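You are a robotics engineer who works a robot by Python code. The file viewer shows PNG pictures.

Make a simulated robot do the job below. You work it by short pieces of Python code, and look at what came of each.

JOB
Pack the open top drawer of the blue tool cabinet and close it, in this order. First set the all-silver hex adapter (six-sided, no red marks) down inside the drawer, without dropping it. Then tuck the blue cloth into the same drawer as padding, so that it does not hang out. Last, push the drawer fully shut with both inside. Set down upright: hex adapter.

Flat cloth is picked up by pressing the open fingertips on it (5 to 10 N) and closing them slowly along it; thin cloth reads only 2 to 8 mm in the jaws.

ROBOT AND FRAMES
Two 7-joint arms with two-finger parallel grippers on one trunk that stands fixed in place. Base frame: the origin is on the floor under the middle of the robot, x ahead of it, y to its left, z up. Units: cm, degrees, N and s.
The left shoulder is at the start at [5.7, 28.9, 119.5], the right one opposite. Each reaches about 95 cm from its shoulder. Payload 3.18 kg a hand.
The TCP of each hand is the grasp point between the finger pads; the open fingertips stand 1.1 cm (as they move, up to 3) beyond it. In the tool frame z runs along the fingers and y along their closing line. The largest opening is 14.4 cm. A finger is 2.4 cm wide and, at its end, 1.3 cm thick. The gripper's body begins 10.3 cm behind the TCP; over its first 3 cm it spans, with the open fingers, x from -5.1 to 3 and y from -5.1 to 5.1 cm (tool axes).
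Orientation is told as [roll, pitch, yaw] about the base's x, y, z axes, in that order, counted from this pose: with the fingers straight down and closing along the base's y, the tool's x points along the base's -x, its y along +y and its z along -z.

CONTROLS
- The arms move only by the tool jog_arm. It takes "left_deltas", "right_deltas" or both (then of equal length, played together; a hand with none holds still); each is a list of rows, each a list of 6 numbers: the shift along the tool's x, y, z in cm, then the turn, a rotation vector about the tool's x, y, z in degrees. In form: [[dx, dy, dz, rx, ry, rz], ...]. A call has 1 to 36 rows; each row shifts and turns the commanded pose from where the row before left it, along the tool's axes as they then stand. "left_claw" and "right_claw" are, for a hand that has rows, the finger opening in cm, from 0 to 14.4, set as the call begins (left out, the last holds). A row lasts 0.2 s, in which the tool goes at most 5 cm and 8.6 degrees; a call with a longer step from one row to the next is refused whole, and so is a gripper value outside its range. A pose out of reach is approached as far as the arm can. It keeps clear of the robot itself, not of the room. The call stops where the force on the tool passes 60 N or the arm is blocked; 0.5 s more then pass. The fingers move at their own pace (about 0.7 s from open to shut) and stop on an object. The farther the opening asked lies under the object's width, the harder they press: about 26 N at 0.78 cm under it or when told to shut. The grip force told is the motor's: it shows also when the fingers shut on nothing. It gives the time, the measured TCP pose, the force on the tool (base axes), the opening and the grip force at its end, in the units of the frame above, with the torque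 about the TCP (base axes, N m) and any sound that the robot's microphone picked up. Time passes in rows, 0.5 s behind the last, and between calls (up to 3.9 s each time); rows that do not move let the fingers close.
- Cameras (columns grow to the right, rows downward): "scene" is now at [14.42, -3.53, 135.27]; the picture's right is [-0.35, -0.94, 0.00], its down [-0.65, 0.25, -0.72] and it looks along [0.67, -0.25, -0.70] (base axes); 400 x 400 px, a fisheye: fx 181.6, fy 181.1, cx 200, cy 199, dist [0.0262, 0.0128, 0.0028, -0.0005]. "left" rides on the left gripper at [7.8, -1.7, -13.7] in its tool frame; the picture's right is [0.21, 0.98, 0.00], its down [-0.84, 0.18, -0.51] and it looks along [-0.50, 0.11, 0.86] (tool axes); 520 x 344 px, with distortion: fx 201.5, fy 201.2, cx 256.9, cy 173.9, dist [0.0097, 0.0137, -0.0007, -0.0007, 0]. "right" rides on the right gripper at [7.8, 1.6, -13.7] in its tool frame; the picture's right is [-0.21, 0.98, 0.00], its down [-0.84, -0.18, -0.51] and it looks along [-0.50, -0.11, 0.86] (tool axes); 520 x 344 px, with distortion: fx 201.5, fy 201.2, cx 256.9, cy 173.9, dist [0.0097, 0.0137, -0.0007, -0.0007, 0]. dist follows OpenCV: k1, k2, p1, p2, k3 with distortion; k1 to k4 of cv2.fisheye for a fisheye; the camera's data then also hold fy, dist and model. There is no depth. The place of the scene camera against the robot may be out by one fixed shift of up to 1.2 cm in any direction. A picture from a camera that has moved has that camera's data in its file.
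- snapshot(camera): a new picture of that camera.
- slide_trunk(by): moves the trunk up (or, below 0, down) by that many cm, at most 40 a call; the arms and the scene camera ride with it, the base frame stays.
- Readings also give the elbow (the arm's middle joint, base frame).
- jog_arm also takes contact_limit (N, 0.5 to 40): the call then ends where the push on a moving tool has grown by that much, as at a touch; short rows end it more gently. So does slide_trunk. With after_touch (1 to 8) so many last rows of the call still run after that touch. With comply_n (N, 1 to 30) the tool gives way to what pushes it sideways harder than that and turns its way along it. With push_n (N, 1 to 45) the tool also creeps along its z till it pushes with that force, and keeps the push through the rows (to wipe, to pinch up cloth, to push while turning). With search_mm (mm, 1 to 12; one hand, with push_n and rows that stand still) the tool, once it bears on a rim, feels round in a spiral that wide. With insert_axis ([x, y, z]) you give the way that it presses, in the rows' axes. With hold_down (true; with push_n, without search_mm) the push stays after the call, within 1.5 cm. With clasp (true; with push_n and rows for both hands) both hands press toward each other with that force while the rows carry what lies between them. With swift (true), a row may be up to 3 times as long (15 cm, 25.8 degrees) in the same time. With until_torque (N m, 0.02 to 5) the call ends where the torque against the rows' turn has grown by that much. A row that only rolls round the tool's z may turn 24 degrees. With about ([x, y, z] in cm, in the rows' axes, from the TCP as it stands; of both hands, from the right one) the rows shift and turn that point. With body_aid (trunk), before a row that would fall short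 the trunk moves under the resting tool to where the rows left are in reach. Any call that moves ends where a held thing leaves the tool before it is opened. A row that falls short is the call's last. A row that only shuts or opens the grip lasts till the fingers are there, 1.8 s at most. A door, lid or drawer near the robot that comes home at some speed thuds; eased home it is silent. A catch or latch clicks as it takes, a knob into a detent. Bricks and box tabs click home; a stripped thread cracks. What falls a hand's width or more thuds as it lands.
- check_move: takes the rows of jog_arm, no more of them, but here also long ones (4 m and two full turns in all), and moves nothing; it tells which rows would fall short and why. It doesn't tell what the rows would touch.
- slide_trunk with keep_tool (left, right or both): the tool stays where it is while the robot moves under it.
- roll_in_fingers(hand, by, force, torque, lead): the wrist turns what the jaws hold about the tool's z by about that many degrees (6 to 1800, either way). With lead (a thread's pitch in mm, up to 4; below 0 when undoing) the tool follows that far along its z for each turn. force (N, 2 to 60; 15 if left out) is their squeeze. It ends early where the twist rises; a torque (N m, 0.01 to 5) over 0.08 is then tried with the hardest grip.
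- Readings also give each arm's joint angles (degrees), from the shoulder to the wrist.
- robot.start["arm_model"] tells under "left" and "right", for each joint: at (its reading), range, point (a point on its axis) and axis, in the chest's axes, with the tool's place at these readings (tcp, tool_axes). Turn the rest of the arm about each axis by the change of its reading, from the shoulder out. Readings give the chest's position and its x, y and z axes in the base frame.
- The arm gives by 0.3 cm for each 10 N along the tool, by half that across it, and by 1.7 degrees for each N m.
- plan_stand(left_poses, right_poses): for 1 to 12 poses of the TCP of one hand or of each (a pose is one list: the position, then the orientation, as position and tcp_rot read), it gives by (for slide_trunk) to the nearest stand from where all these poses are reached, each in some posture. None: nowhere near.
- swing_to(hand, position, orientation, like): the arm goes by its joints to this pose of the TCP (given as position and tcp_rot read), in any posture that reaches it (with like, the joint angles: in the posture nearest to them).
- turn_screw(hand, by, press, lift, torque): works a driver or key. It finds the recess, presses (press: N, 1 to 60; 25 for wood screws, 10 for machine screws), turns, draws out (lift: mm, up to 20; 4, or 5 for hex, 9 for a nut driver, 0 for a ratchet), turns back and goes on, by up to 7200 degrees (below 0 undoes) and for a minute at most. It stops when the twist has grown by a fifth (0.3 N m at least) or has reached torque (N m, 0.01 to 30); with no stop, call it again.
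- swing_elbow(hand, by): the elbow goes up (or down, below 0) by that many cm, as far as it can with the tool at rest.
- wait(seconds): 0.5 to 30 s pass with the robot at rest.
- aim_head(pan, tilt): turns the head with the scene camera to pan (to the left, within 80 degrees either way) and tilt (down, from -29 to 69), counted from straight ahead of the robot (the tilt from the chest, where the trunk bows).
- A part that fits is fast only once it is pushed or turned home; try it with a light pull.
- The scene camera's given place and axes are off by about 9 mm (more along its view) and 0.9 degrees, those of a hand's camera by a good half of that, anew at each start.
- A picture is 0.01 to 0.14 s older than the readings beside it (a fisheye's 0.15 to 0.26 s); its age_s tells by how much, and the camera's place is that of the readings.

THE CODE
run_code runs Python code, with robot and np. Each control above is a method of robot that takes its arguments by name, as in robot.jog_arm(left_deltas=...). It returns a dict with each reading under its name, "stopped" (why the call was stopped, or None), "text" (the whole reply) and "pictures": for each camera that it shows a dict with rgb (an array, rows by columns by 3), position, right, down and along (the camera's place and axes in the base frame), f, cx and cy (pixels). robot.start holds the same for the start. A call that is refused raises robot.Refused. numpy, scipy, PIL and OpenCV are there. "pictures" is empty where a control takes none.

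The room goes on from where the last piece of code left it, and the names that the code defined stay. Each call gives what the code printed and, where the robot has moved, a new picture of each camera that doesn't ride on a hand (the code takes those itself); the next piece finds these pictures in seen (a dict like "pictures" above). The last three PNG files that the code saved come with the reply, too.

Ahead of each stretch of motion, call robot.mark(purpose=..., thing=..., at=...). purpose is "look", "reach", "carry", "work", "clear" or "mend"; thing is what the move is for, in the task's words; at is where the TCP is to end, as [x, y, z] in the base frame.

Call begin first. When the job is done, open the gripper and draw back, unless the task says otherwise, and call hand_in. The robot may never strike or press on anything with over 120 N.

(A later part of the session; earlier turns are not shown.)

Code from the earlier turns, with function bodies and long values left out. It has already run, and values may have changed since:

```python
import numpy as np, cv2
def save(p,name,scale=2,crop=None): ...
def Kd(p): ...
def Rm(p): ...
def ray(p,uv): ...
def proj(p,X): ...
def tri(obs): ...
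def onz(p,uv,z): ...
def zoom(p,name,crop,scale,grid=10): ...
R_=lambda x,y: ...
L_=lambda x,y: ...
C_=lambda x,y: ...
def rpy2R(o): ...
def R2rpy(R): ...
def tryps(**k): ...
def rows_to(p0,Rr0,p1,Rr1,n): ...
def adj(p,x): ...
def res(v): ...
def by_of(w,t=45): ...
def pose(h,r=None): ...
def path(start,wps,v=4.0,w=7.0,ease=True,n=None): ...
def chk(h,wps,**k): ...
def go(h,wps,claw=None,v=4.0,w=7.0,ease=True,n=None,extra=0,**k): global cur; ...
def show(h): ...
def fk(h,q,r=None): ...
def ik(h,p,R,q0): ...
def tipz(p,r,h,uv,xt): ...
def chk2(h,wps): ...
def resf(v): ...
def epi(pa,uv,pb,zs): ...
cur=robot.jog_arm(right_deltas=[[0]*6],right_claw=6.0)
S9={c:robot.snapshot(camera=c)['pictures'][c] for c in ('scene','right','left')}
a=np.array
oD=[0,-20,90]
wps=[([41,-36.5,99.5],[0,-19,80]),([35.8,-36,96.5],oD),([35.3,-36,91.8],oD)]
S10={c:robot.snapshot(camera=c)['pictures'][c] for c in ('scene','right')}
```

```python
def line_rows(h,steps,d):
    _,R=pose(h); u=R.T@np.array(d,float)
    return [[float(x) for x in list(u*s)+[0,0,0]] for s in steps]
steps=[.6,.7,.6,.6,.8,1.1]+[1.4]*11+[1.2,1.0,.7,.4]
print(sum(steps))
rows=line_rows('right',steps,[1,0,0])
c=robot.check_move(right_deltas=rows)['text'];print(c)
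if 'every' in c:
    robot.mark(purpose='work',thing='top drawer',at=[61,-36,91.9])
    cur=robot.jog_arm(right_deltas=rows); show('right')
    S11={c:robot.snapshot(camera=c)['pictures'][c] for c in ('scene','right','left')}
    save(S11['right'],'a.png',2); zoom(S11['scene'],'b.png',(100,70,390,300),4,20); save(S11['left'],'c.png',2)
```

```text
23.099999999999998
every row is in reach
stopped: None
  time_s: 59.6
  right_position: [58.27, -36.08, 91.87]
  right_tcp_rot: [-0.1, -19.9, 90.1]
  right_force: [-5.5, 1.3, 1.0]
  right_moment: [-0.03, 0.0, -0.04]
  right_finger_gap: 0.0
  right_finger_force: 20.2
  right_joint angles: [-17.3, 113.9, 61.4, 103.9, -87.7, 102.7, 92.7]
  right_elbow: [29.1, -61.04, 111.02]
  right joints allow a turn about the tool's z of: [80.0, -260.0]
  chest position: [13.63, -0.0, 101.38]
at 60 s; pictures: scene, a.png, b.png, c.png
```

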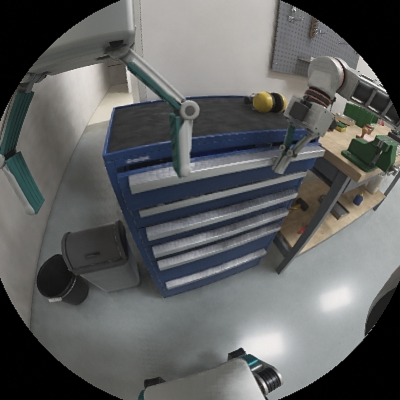

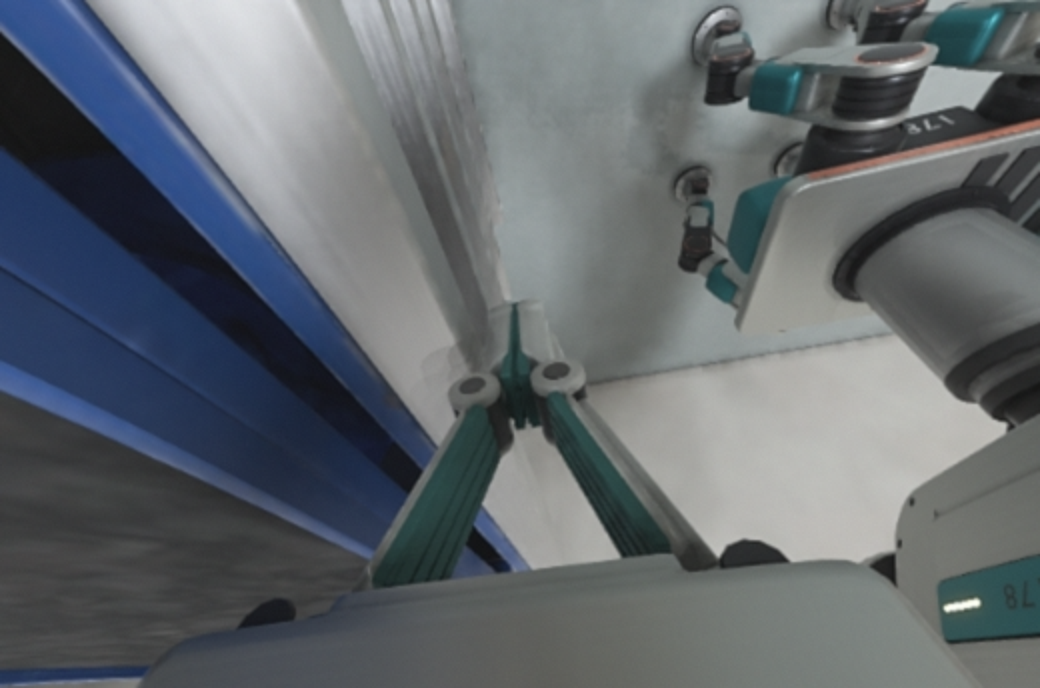

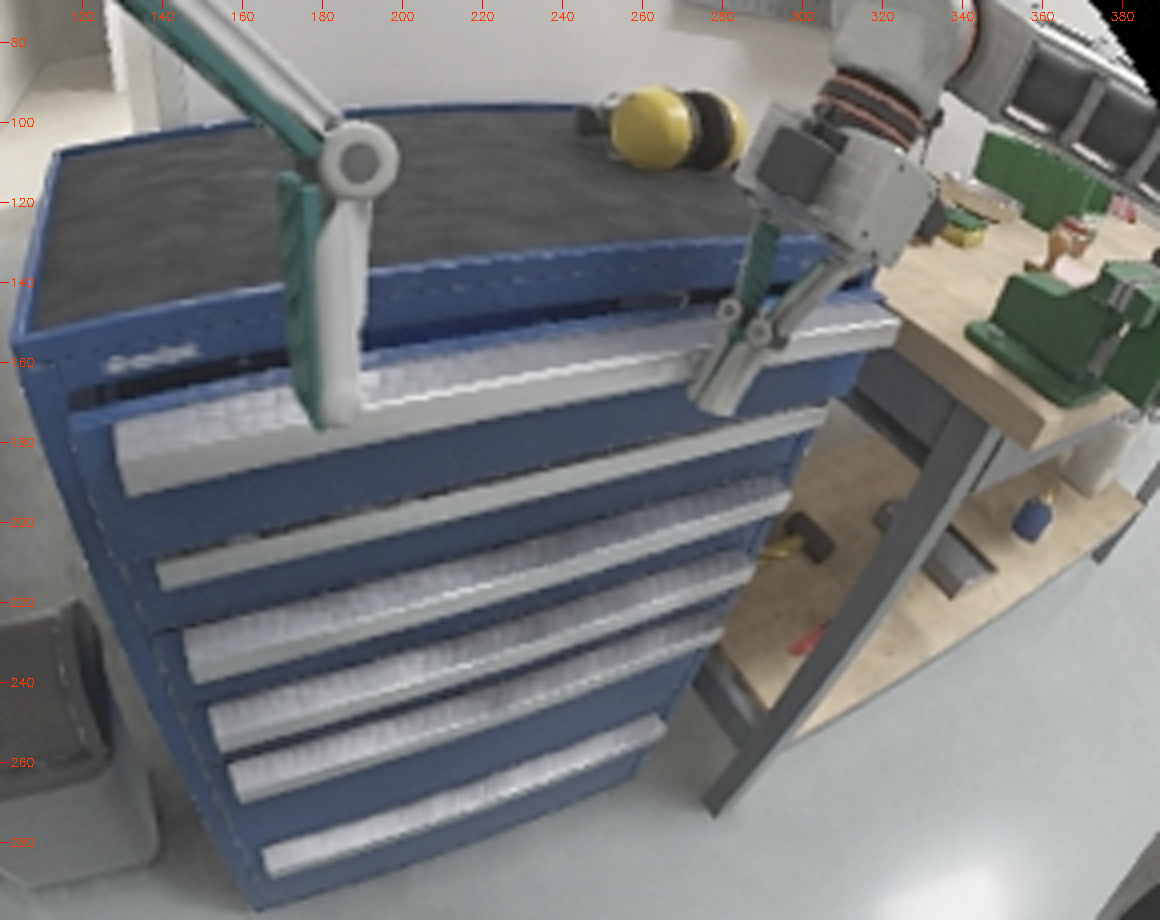

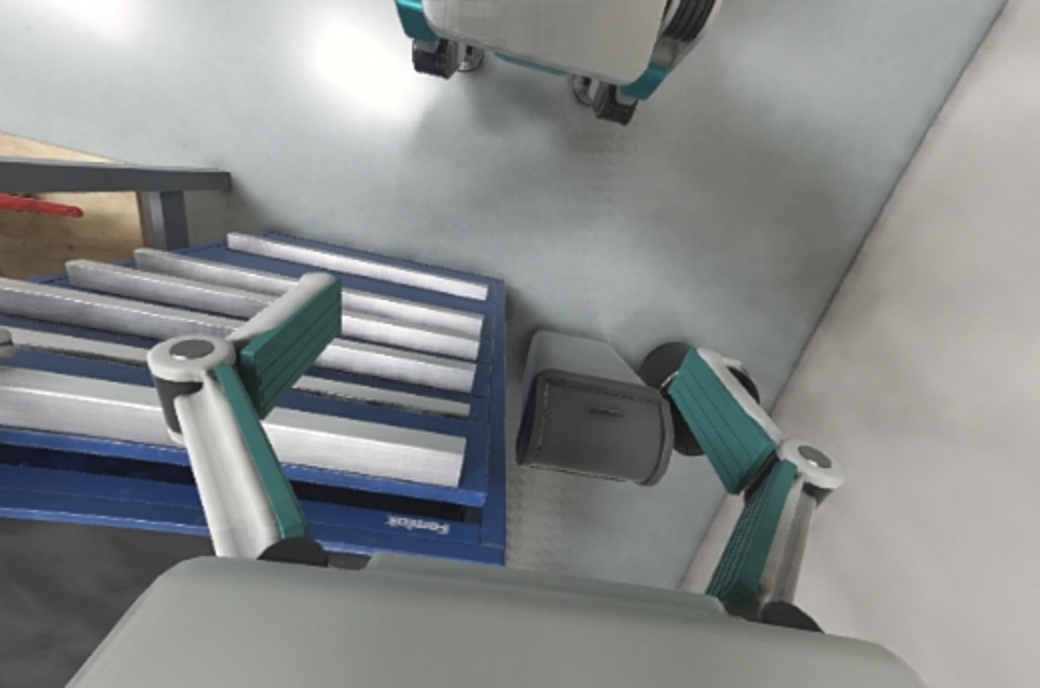

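```python
rows=line_rows('right',[.35]*15,[1,0,0])
cur=robot.jog_arm(right_deltas=rows,contact_limit=18); show('right')
S12={c:robot.snapshot(camera=c)['pictures'][c] for c in ('scene','right','left')}
save(S12['right'],'a.png',2); zoom(S12['scene'],'b.png',(100,70,390,300),4,20); zoom(S12['left'],'c.png',(150,120,280,290),6)
```

```text
stopped: stopped in row 12 (right hand): the force on the tool changed by as much as was asked; the commanded pose now lies on the row's line, as far along as the tool got
  time_s: 62.6
  right_position: [61.38, -35.85, 91.83]
  right_tcp_rot: [0.1, -20.0, 89.7]
  right_force: [-5.9, -2.5, 2.1]
  right_moment: [0.0, -0.07, -0.05]
  right_finger_gap: 0.0
  right_finger_force: 20.8
  right_joint angles: [-19.2, 118.3, 60.5, 97.5, -85.6, 101.1, 90.4]
  right_elbow: [31.52, -59.53, 111.96]
  right joints allow a turn about the tool's z of: [80.0, -260.0]
  chest position: [13.61, -0.02, 101.38]
  heard: click
  stopped in row 12 (right hand): the force on the tool changed by as much as was asked; the commanded pose now lies on the row's line, as far along as the tool got
at 63 s; pictures: scene, a.png, b.png, c.png
```

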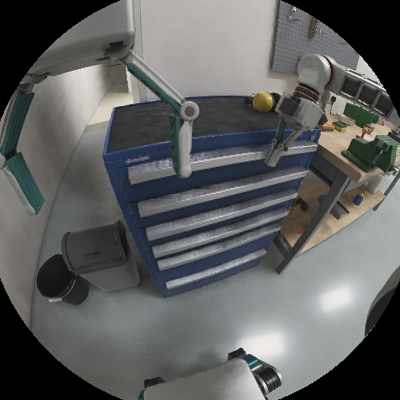

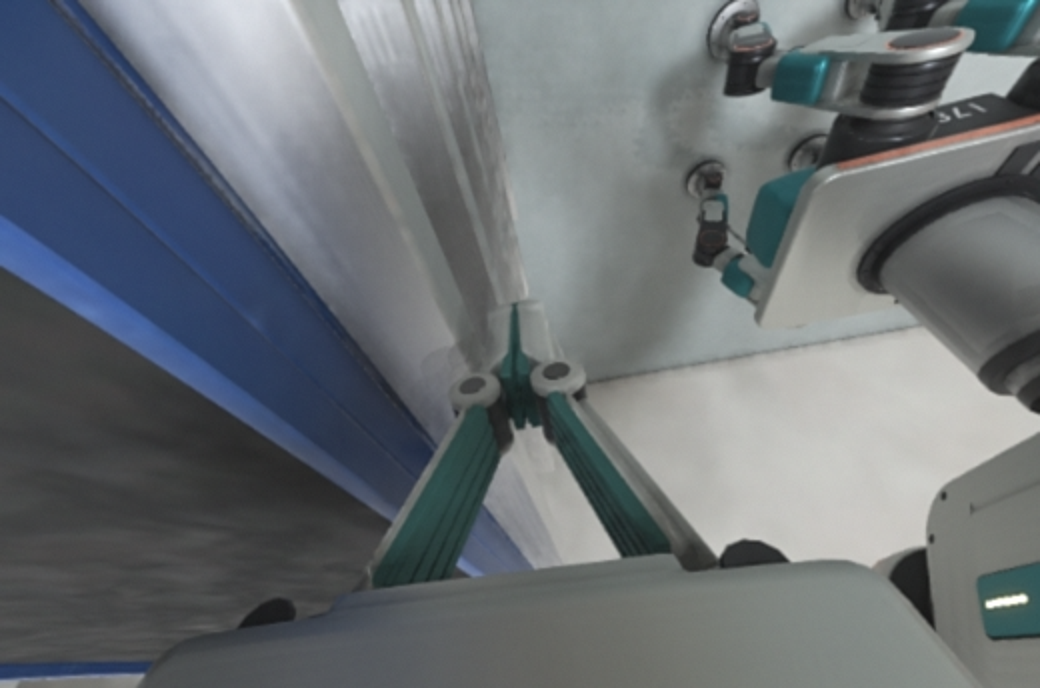

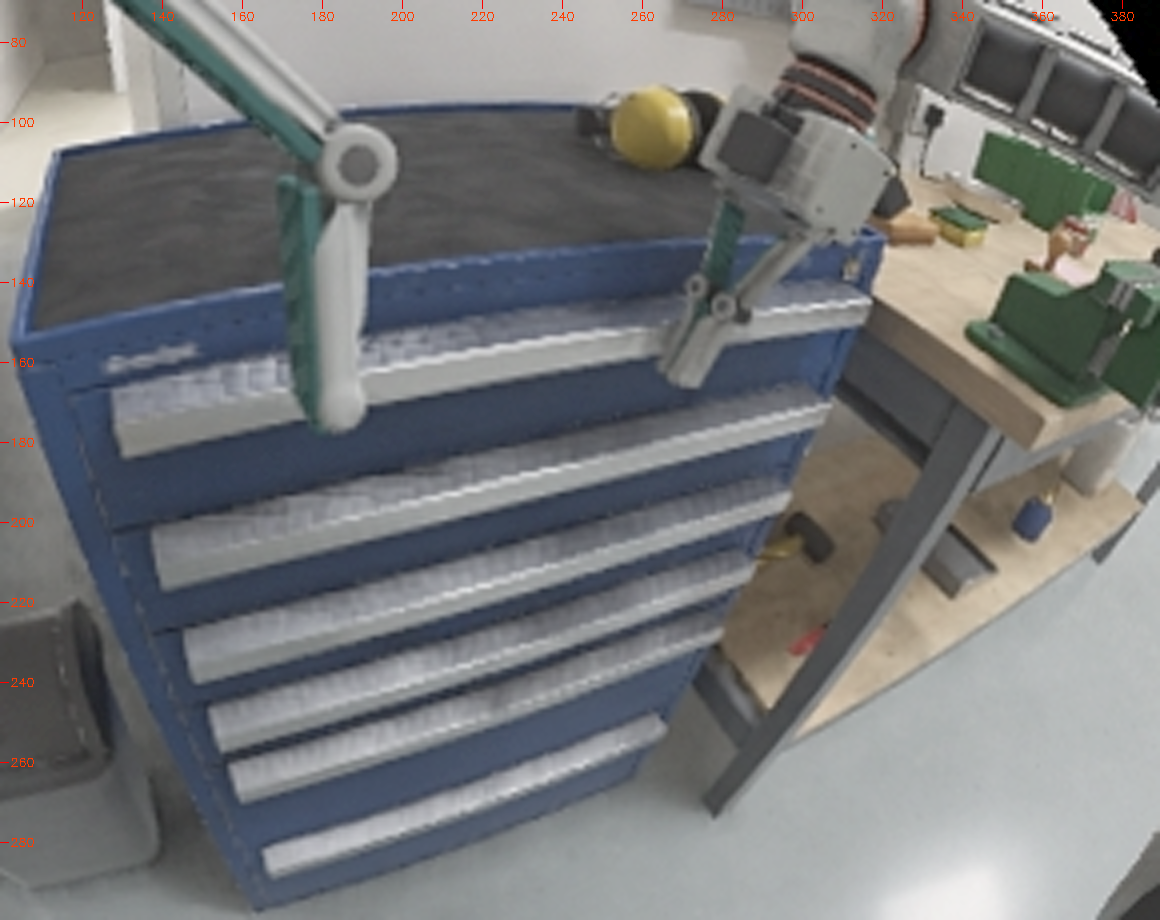

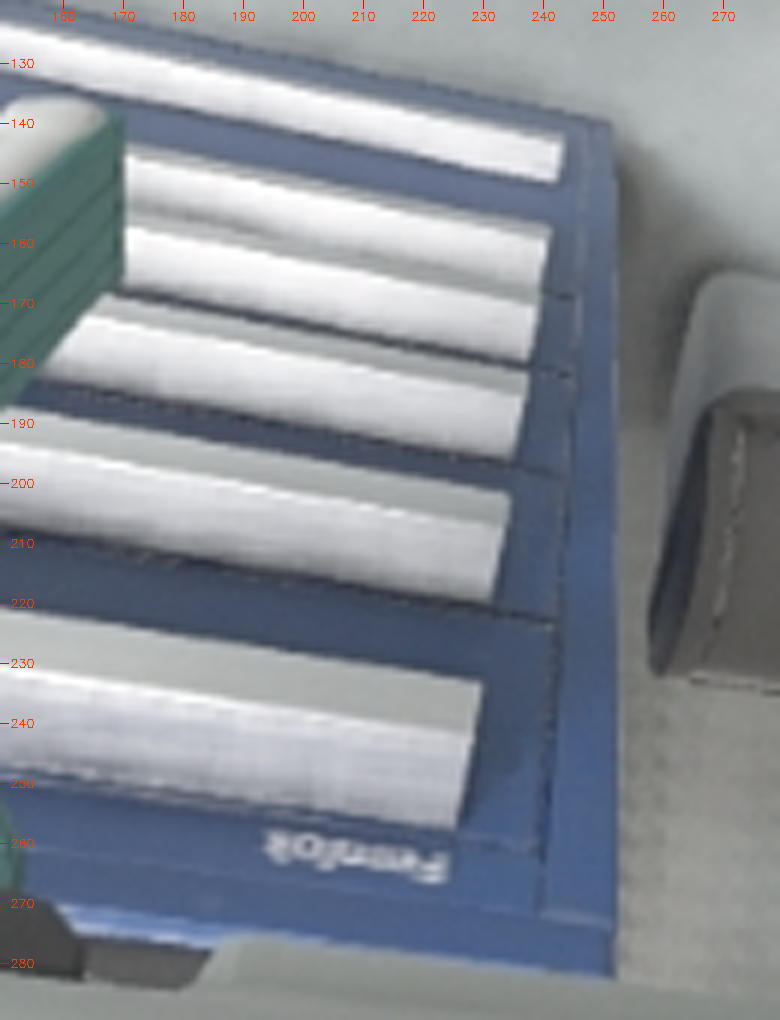

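```python
robot.mark(purpose='clear',thing='top drawer',at=[45,-38,103])
go('right',[([53,-36.5,95],oD)],v=3.5,ease=False)
go('right',[([45,-38,103],[0,-15,75])],v=3.5,claw=14.4)
S13={c:robot.snapshot(camera=c)['pictures'][c] for c in ('scene','left')}
zoom(S13['scene'],'b.png',(100,70,390,300),4,20); zoom(S13['left'],'c.png',(150,120,280,290),6)
p=S12['left']
for uv in [(228,241.5),(233.5,206.5),(237,186),(239,169)]:
    v=ray(p,uv); w=ray(S12['scene'],{241.5:(129,175.5),206.5:(139,209.5),186:(147.5,234),169:(153,252)}[uv[1]])
print('top handle corner',tri([(p,a([228,241.5])),(S12['scene'],a([129,175.5]))]))
print('2nd handle corner',tri([(p,a([233.5,206.5])),(S12['scene'],a([139,209.5]))]))
print('3rd handle corner',tri([(p,a([237,186.])),(S12['scene'],a([147.5,234]))]))
```

```text
stopped: None
  time_s: 63.9
  right_position: [53.13, -36.61, 95.08]
  right_tcp_rot: [-0.1, -20.0, 90.3]
  right_force: [0.3, -0.2, 0.3]
  right_moment: [-0.04, -0.04, 0.02]
  right_finger_gap: 0.0
  right_finger_force: 20.5
  right_joint angles: [-7.5, 108.5, 58.9, 110.8, -88.5, 109.1, 93.5]
  right_elbow: [25.13, -62.43, 110.29]
  right joints allow a turn about the tool's z of: [70.0, -260.0]
  chest position: [13.65, -0.01, 101.37]
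stopped: None
  time_s: 65.8
  right_position: [45.0, -38.29, 102.83]
  right_tcp_rot: [0.0, -14.7, 74.9]
  right_force: [-0.4, 0.1, -0.3]
  right_moment: [-0.03, 0.0, -0.03]
  right_finger_gap: 14.35
  right_finger_force: 0.1
  right_joint angles: [4.7, 103.7, 65.3, 117.8, -97.7, 130.7, 106.3]
  right_elbow: [21.04, -63.56, 110.59]
  right joints allow a turn about the tool's z of: [60.0, -270.0]
  chest position: [13.46, 0.07, 101.76]
top handle corner (array([ 6.189e+01, -1.000e-02,  9.391e+01]), [[-0.5, 0.1], [-0.3, 0.2]])
2nd handle corner (array([6.143e+01, 8.000e-02, 8.420e+01]), [[-0.1, 0.0], [-0.1, 0.0]])
3rd handle corner (array([62.15,  0.24, 73.21]), [[0.0, -0.0], [0.0, 0.0]])
at 66 s; pictures: scene, b.png, c.png
```

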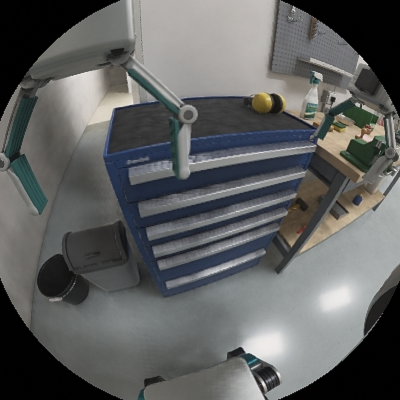

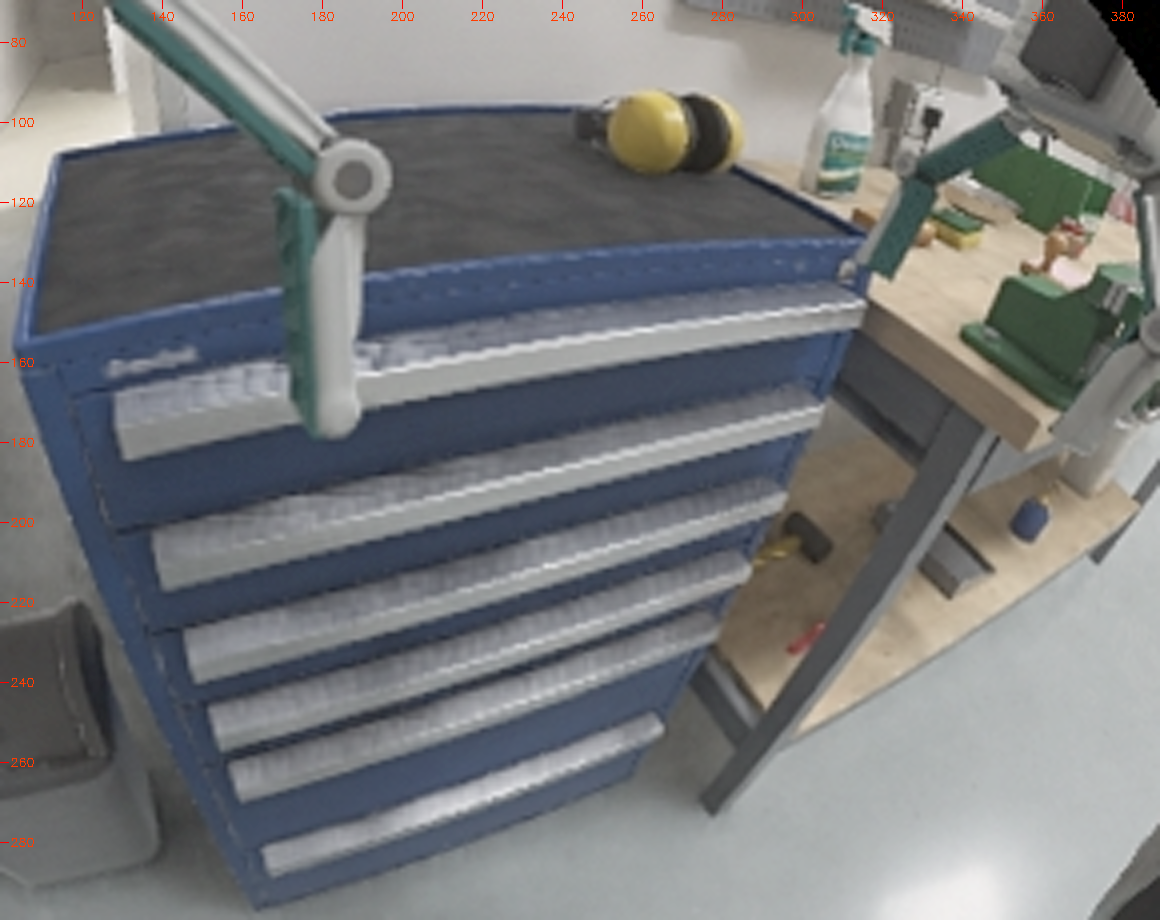

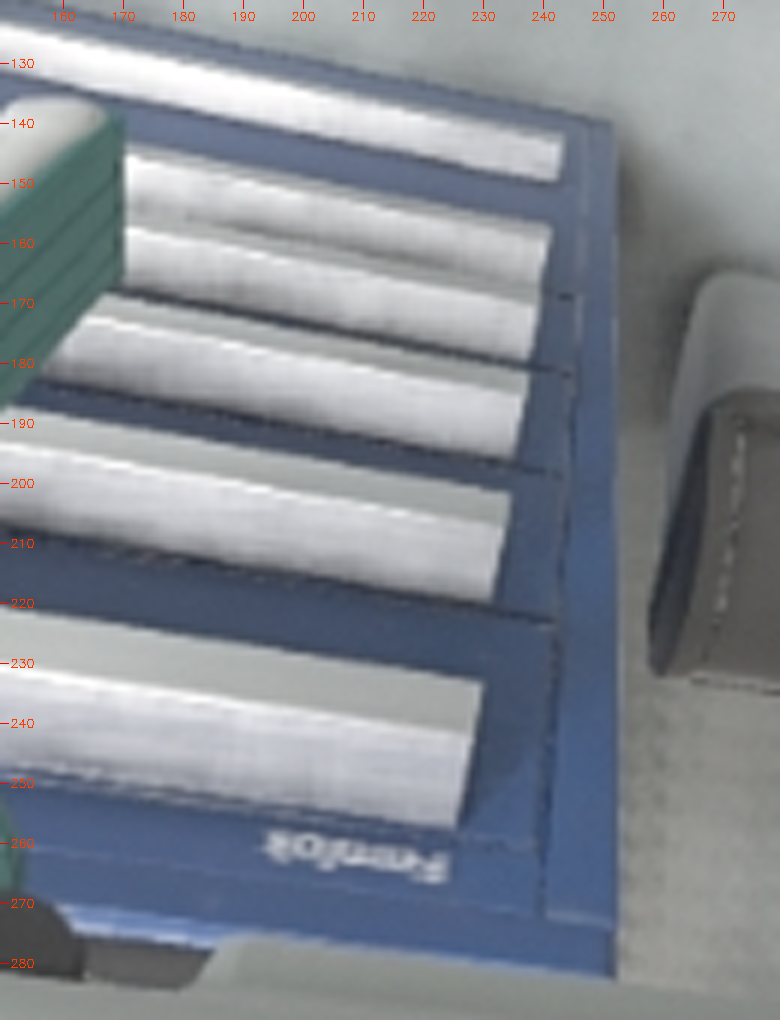

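Request:
hand_in()

```text
Handed in.
```

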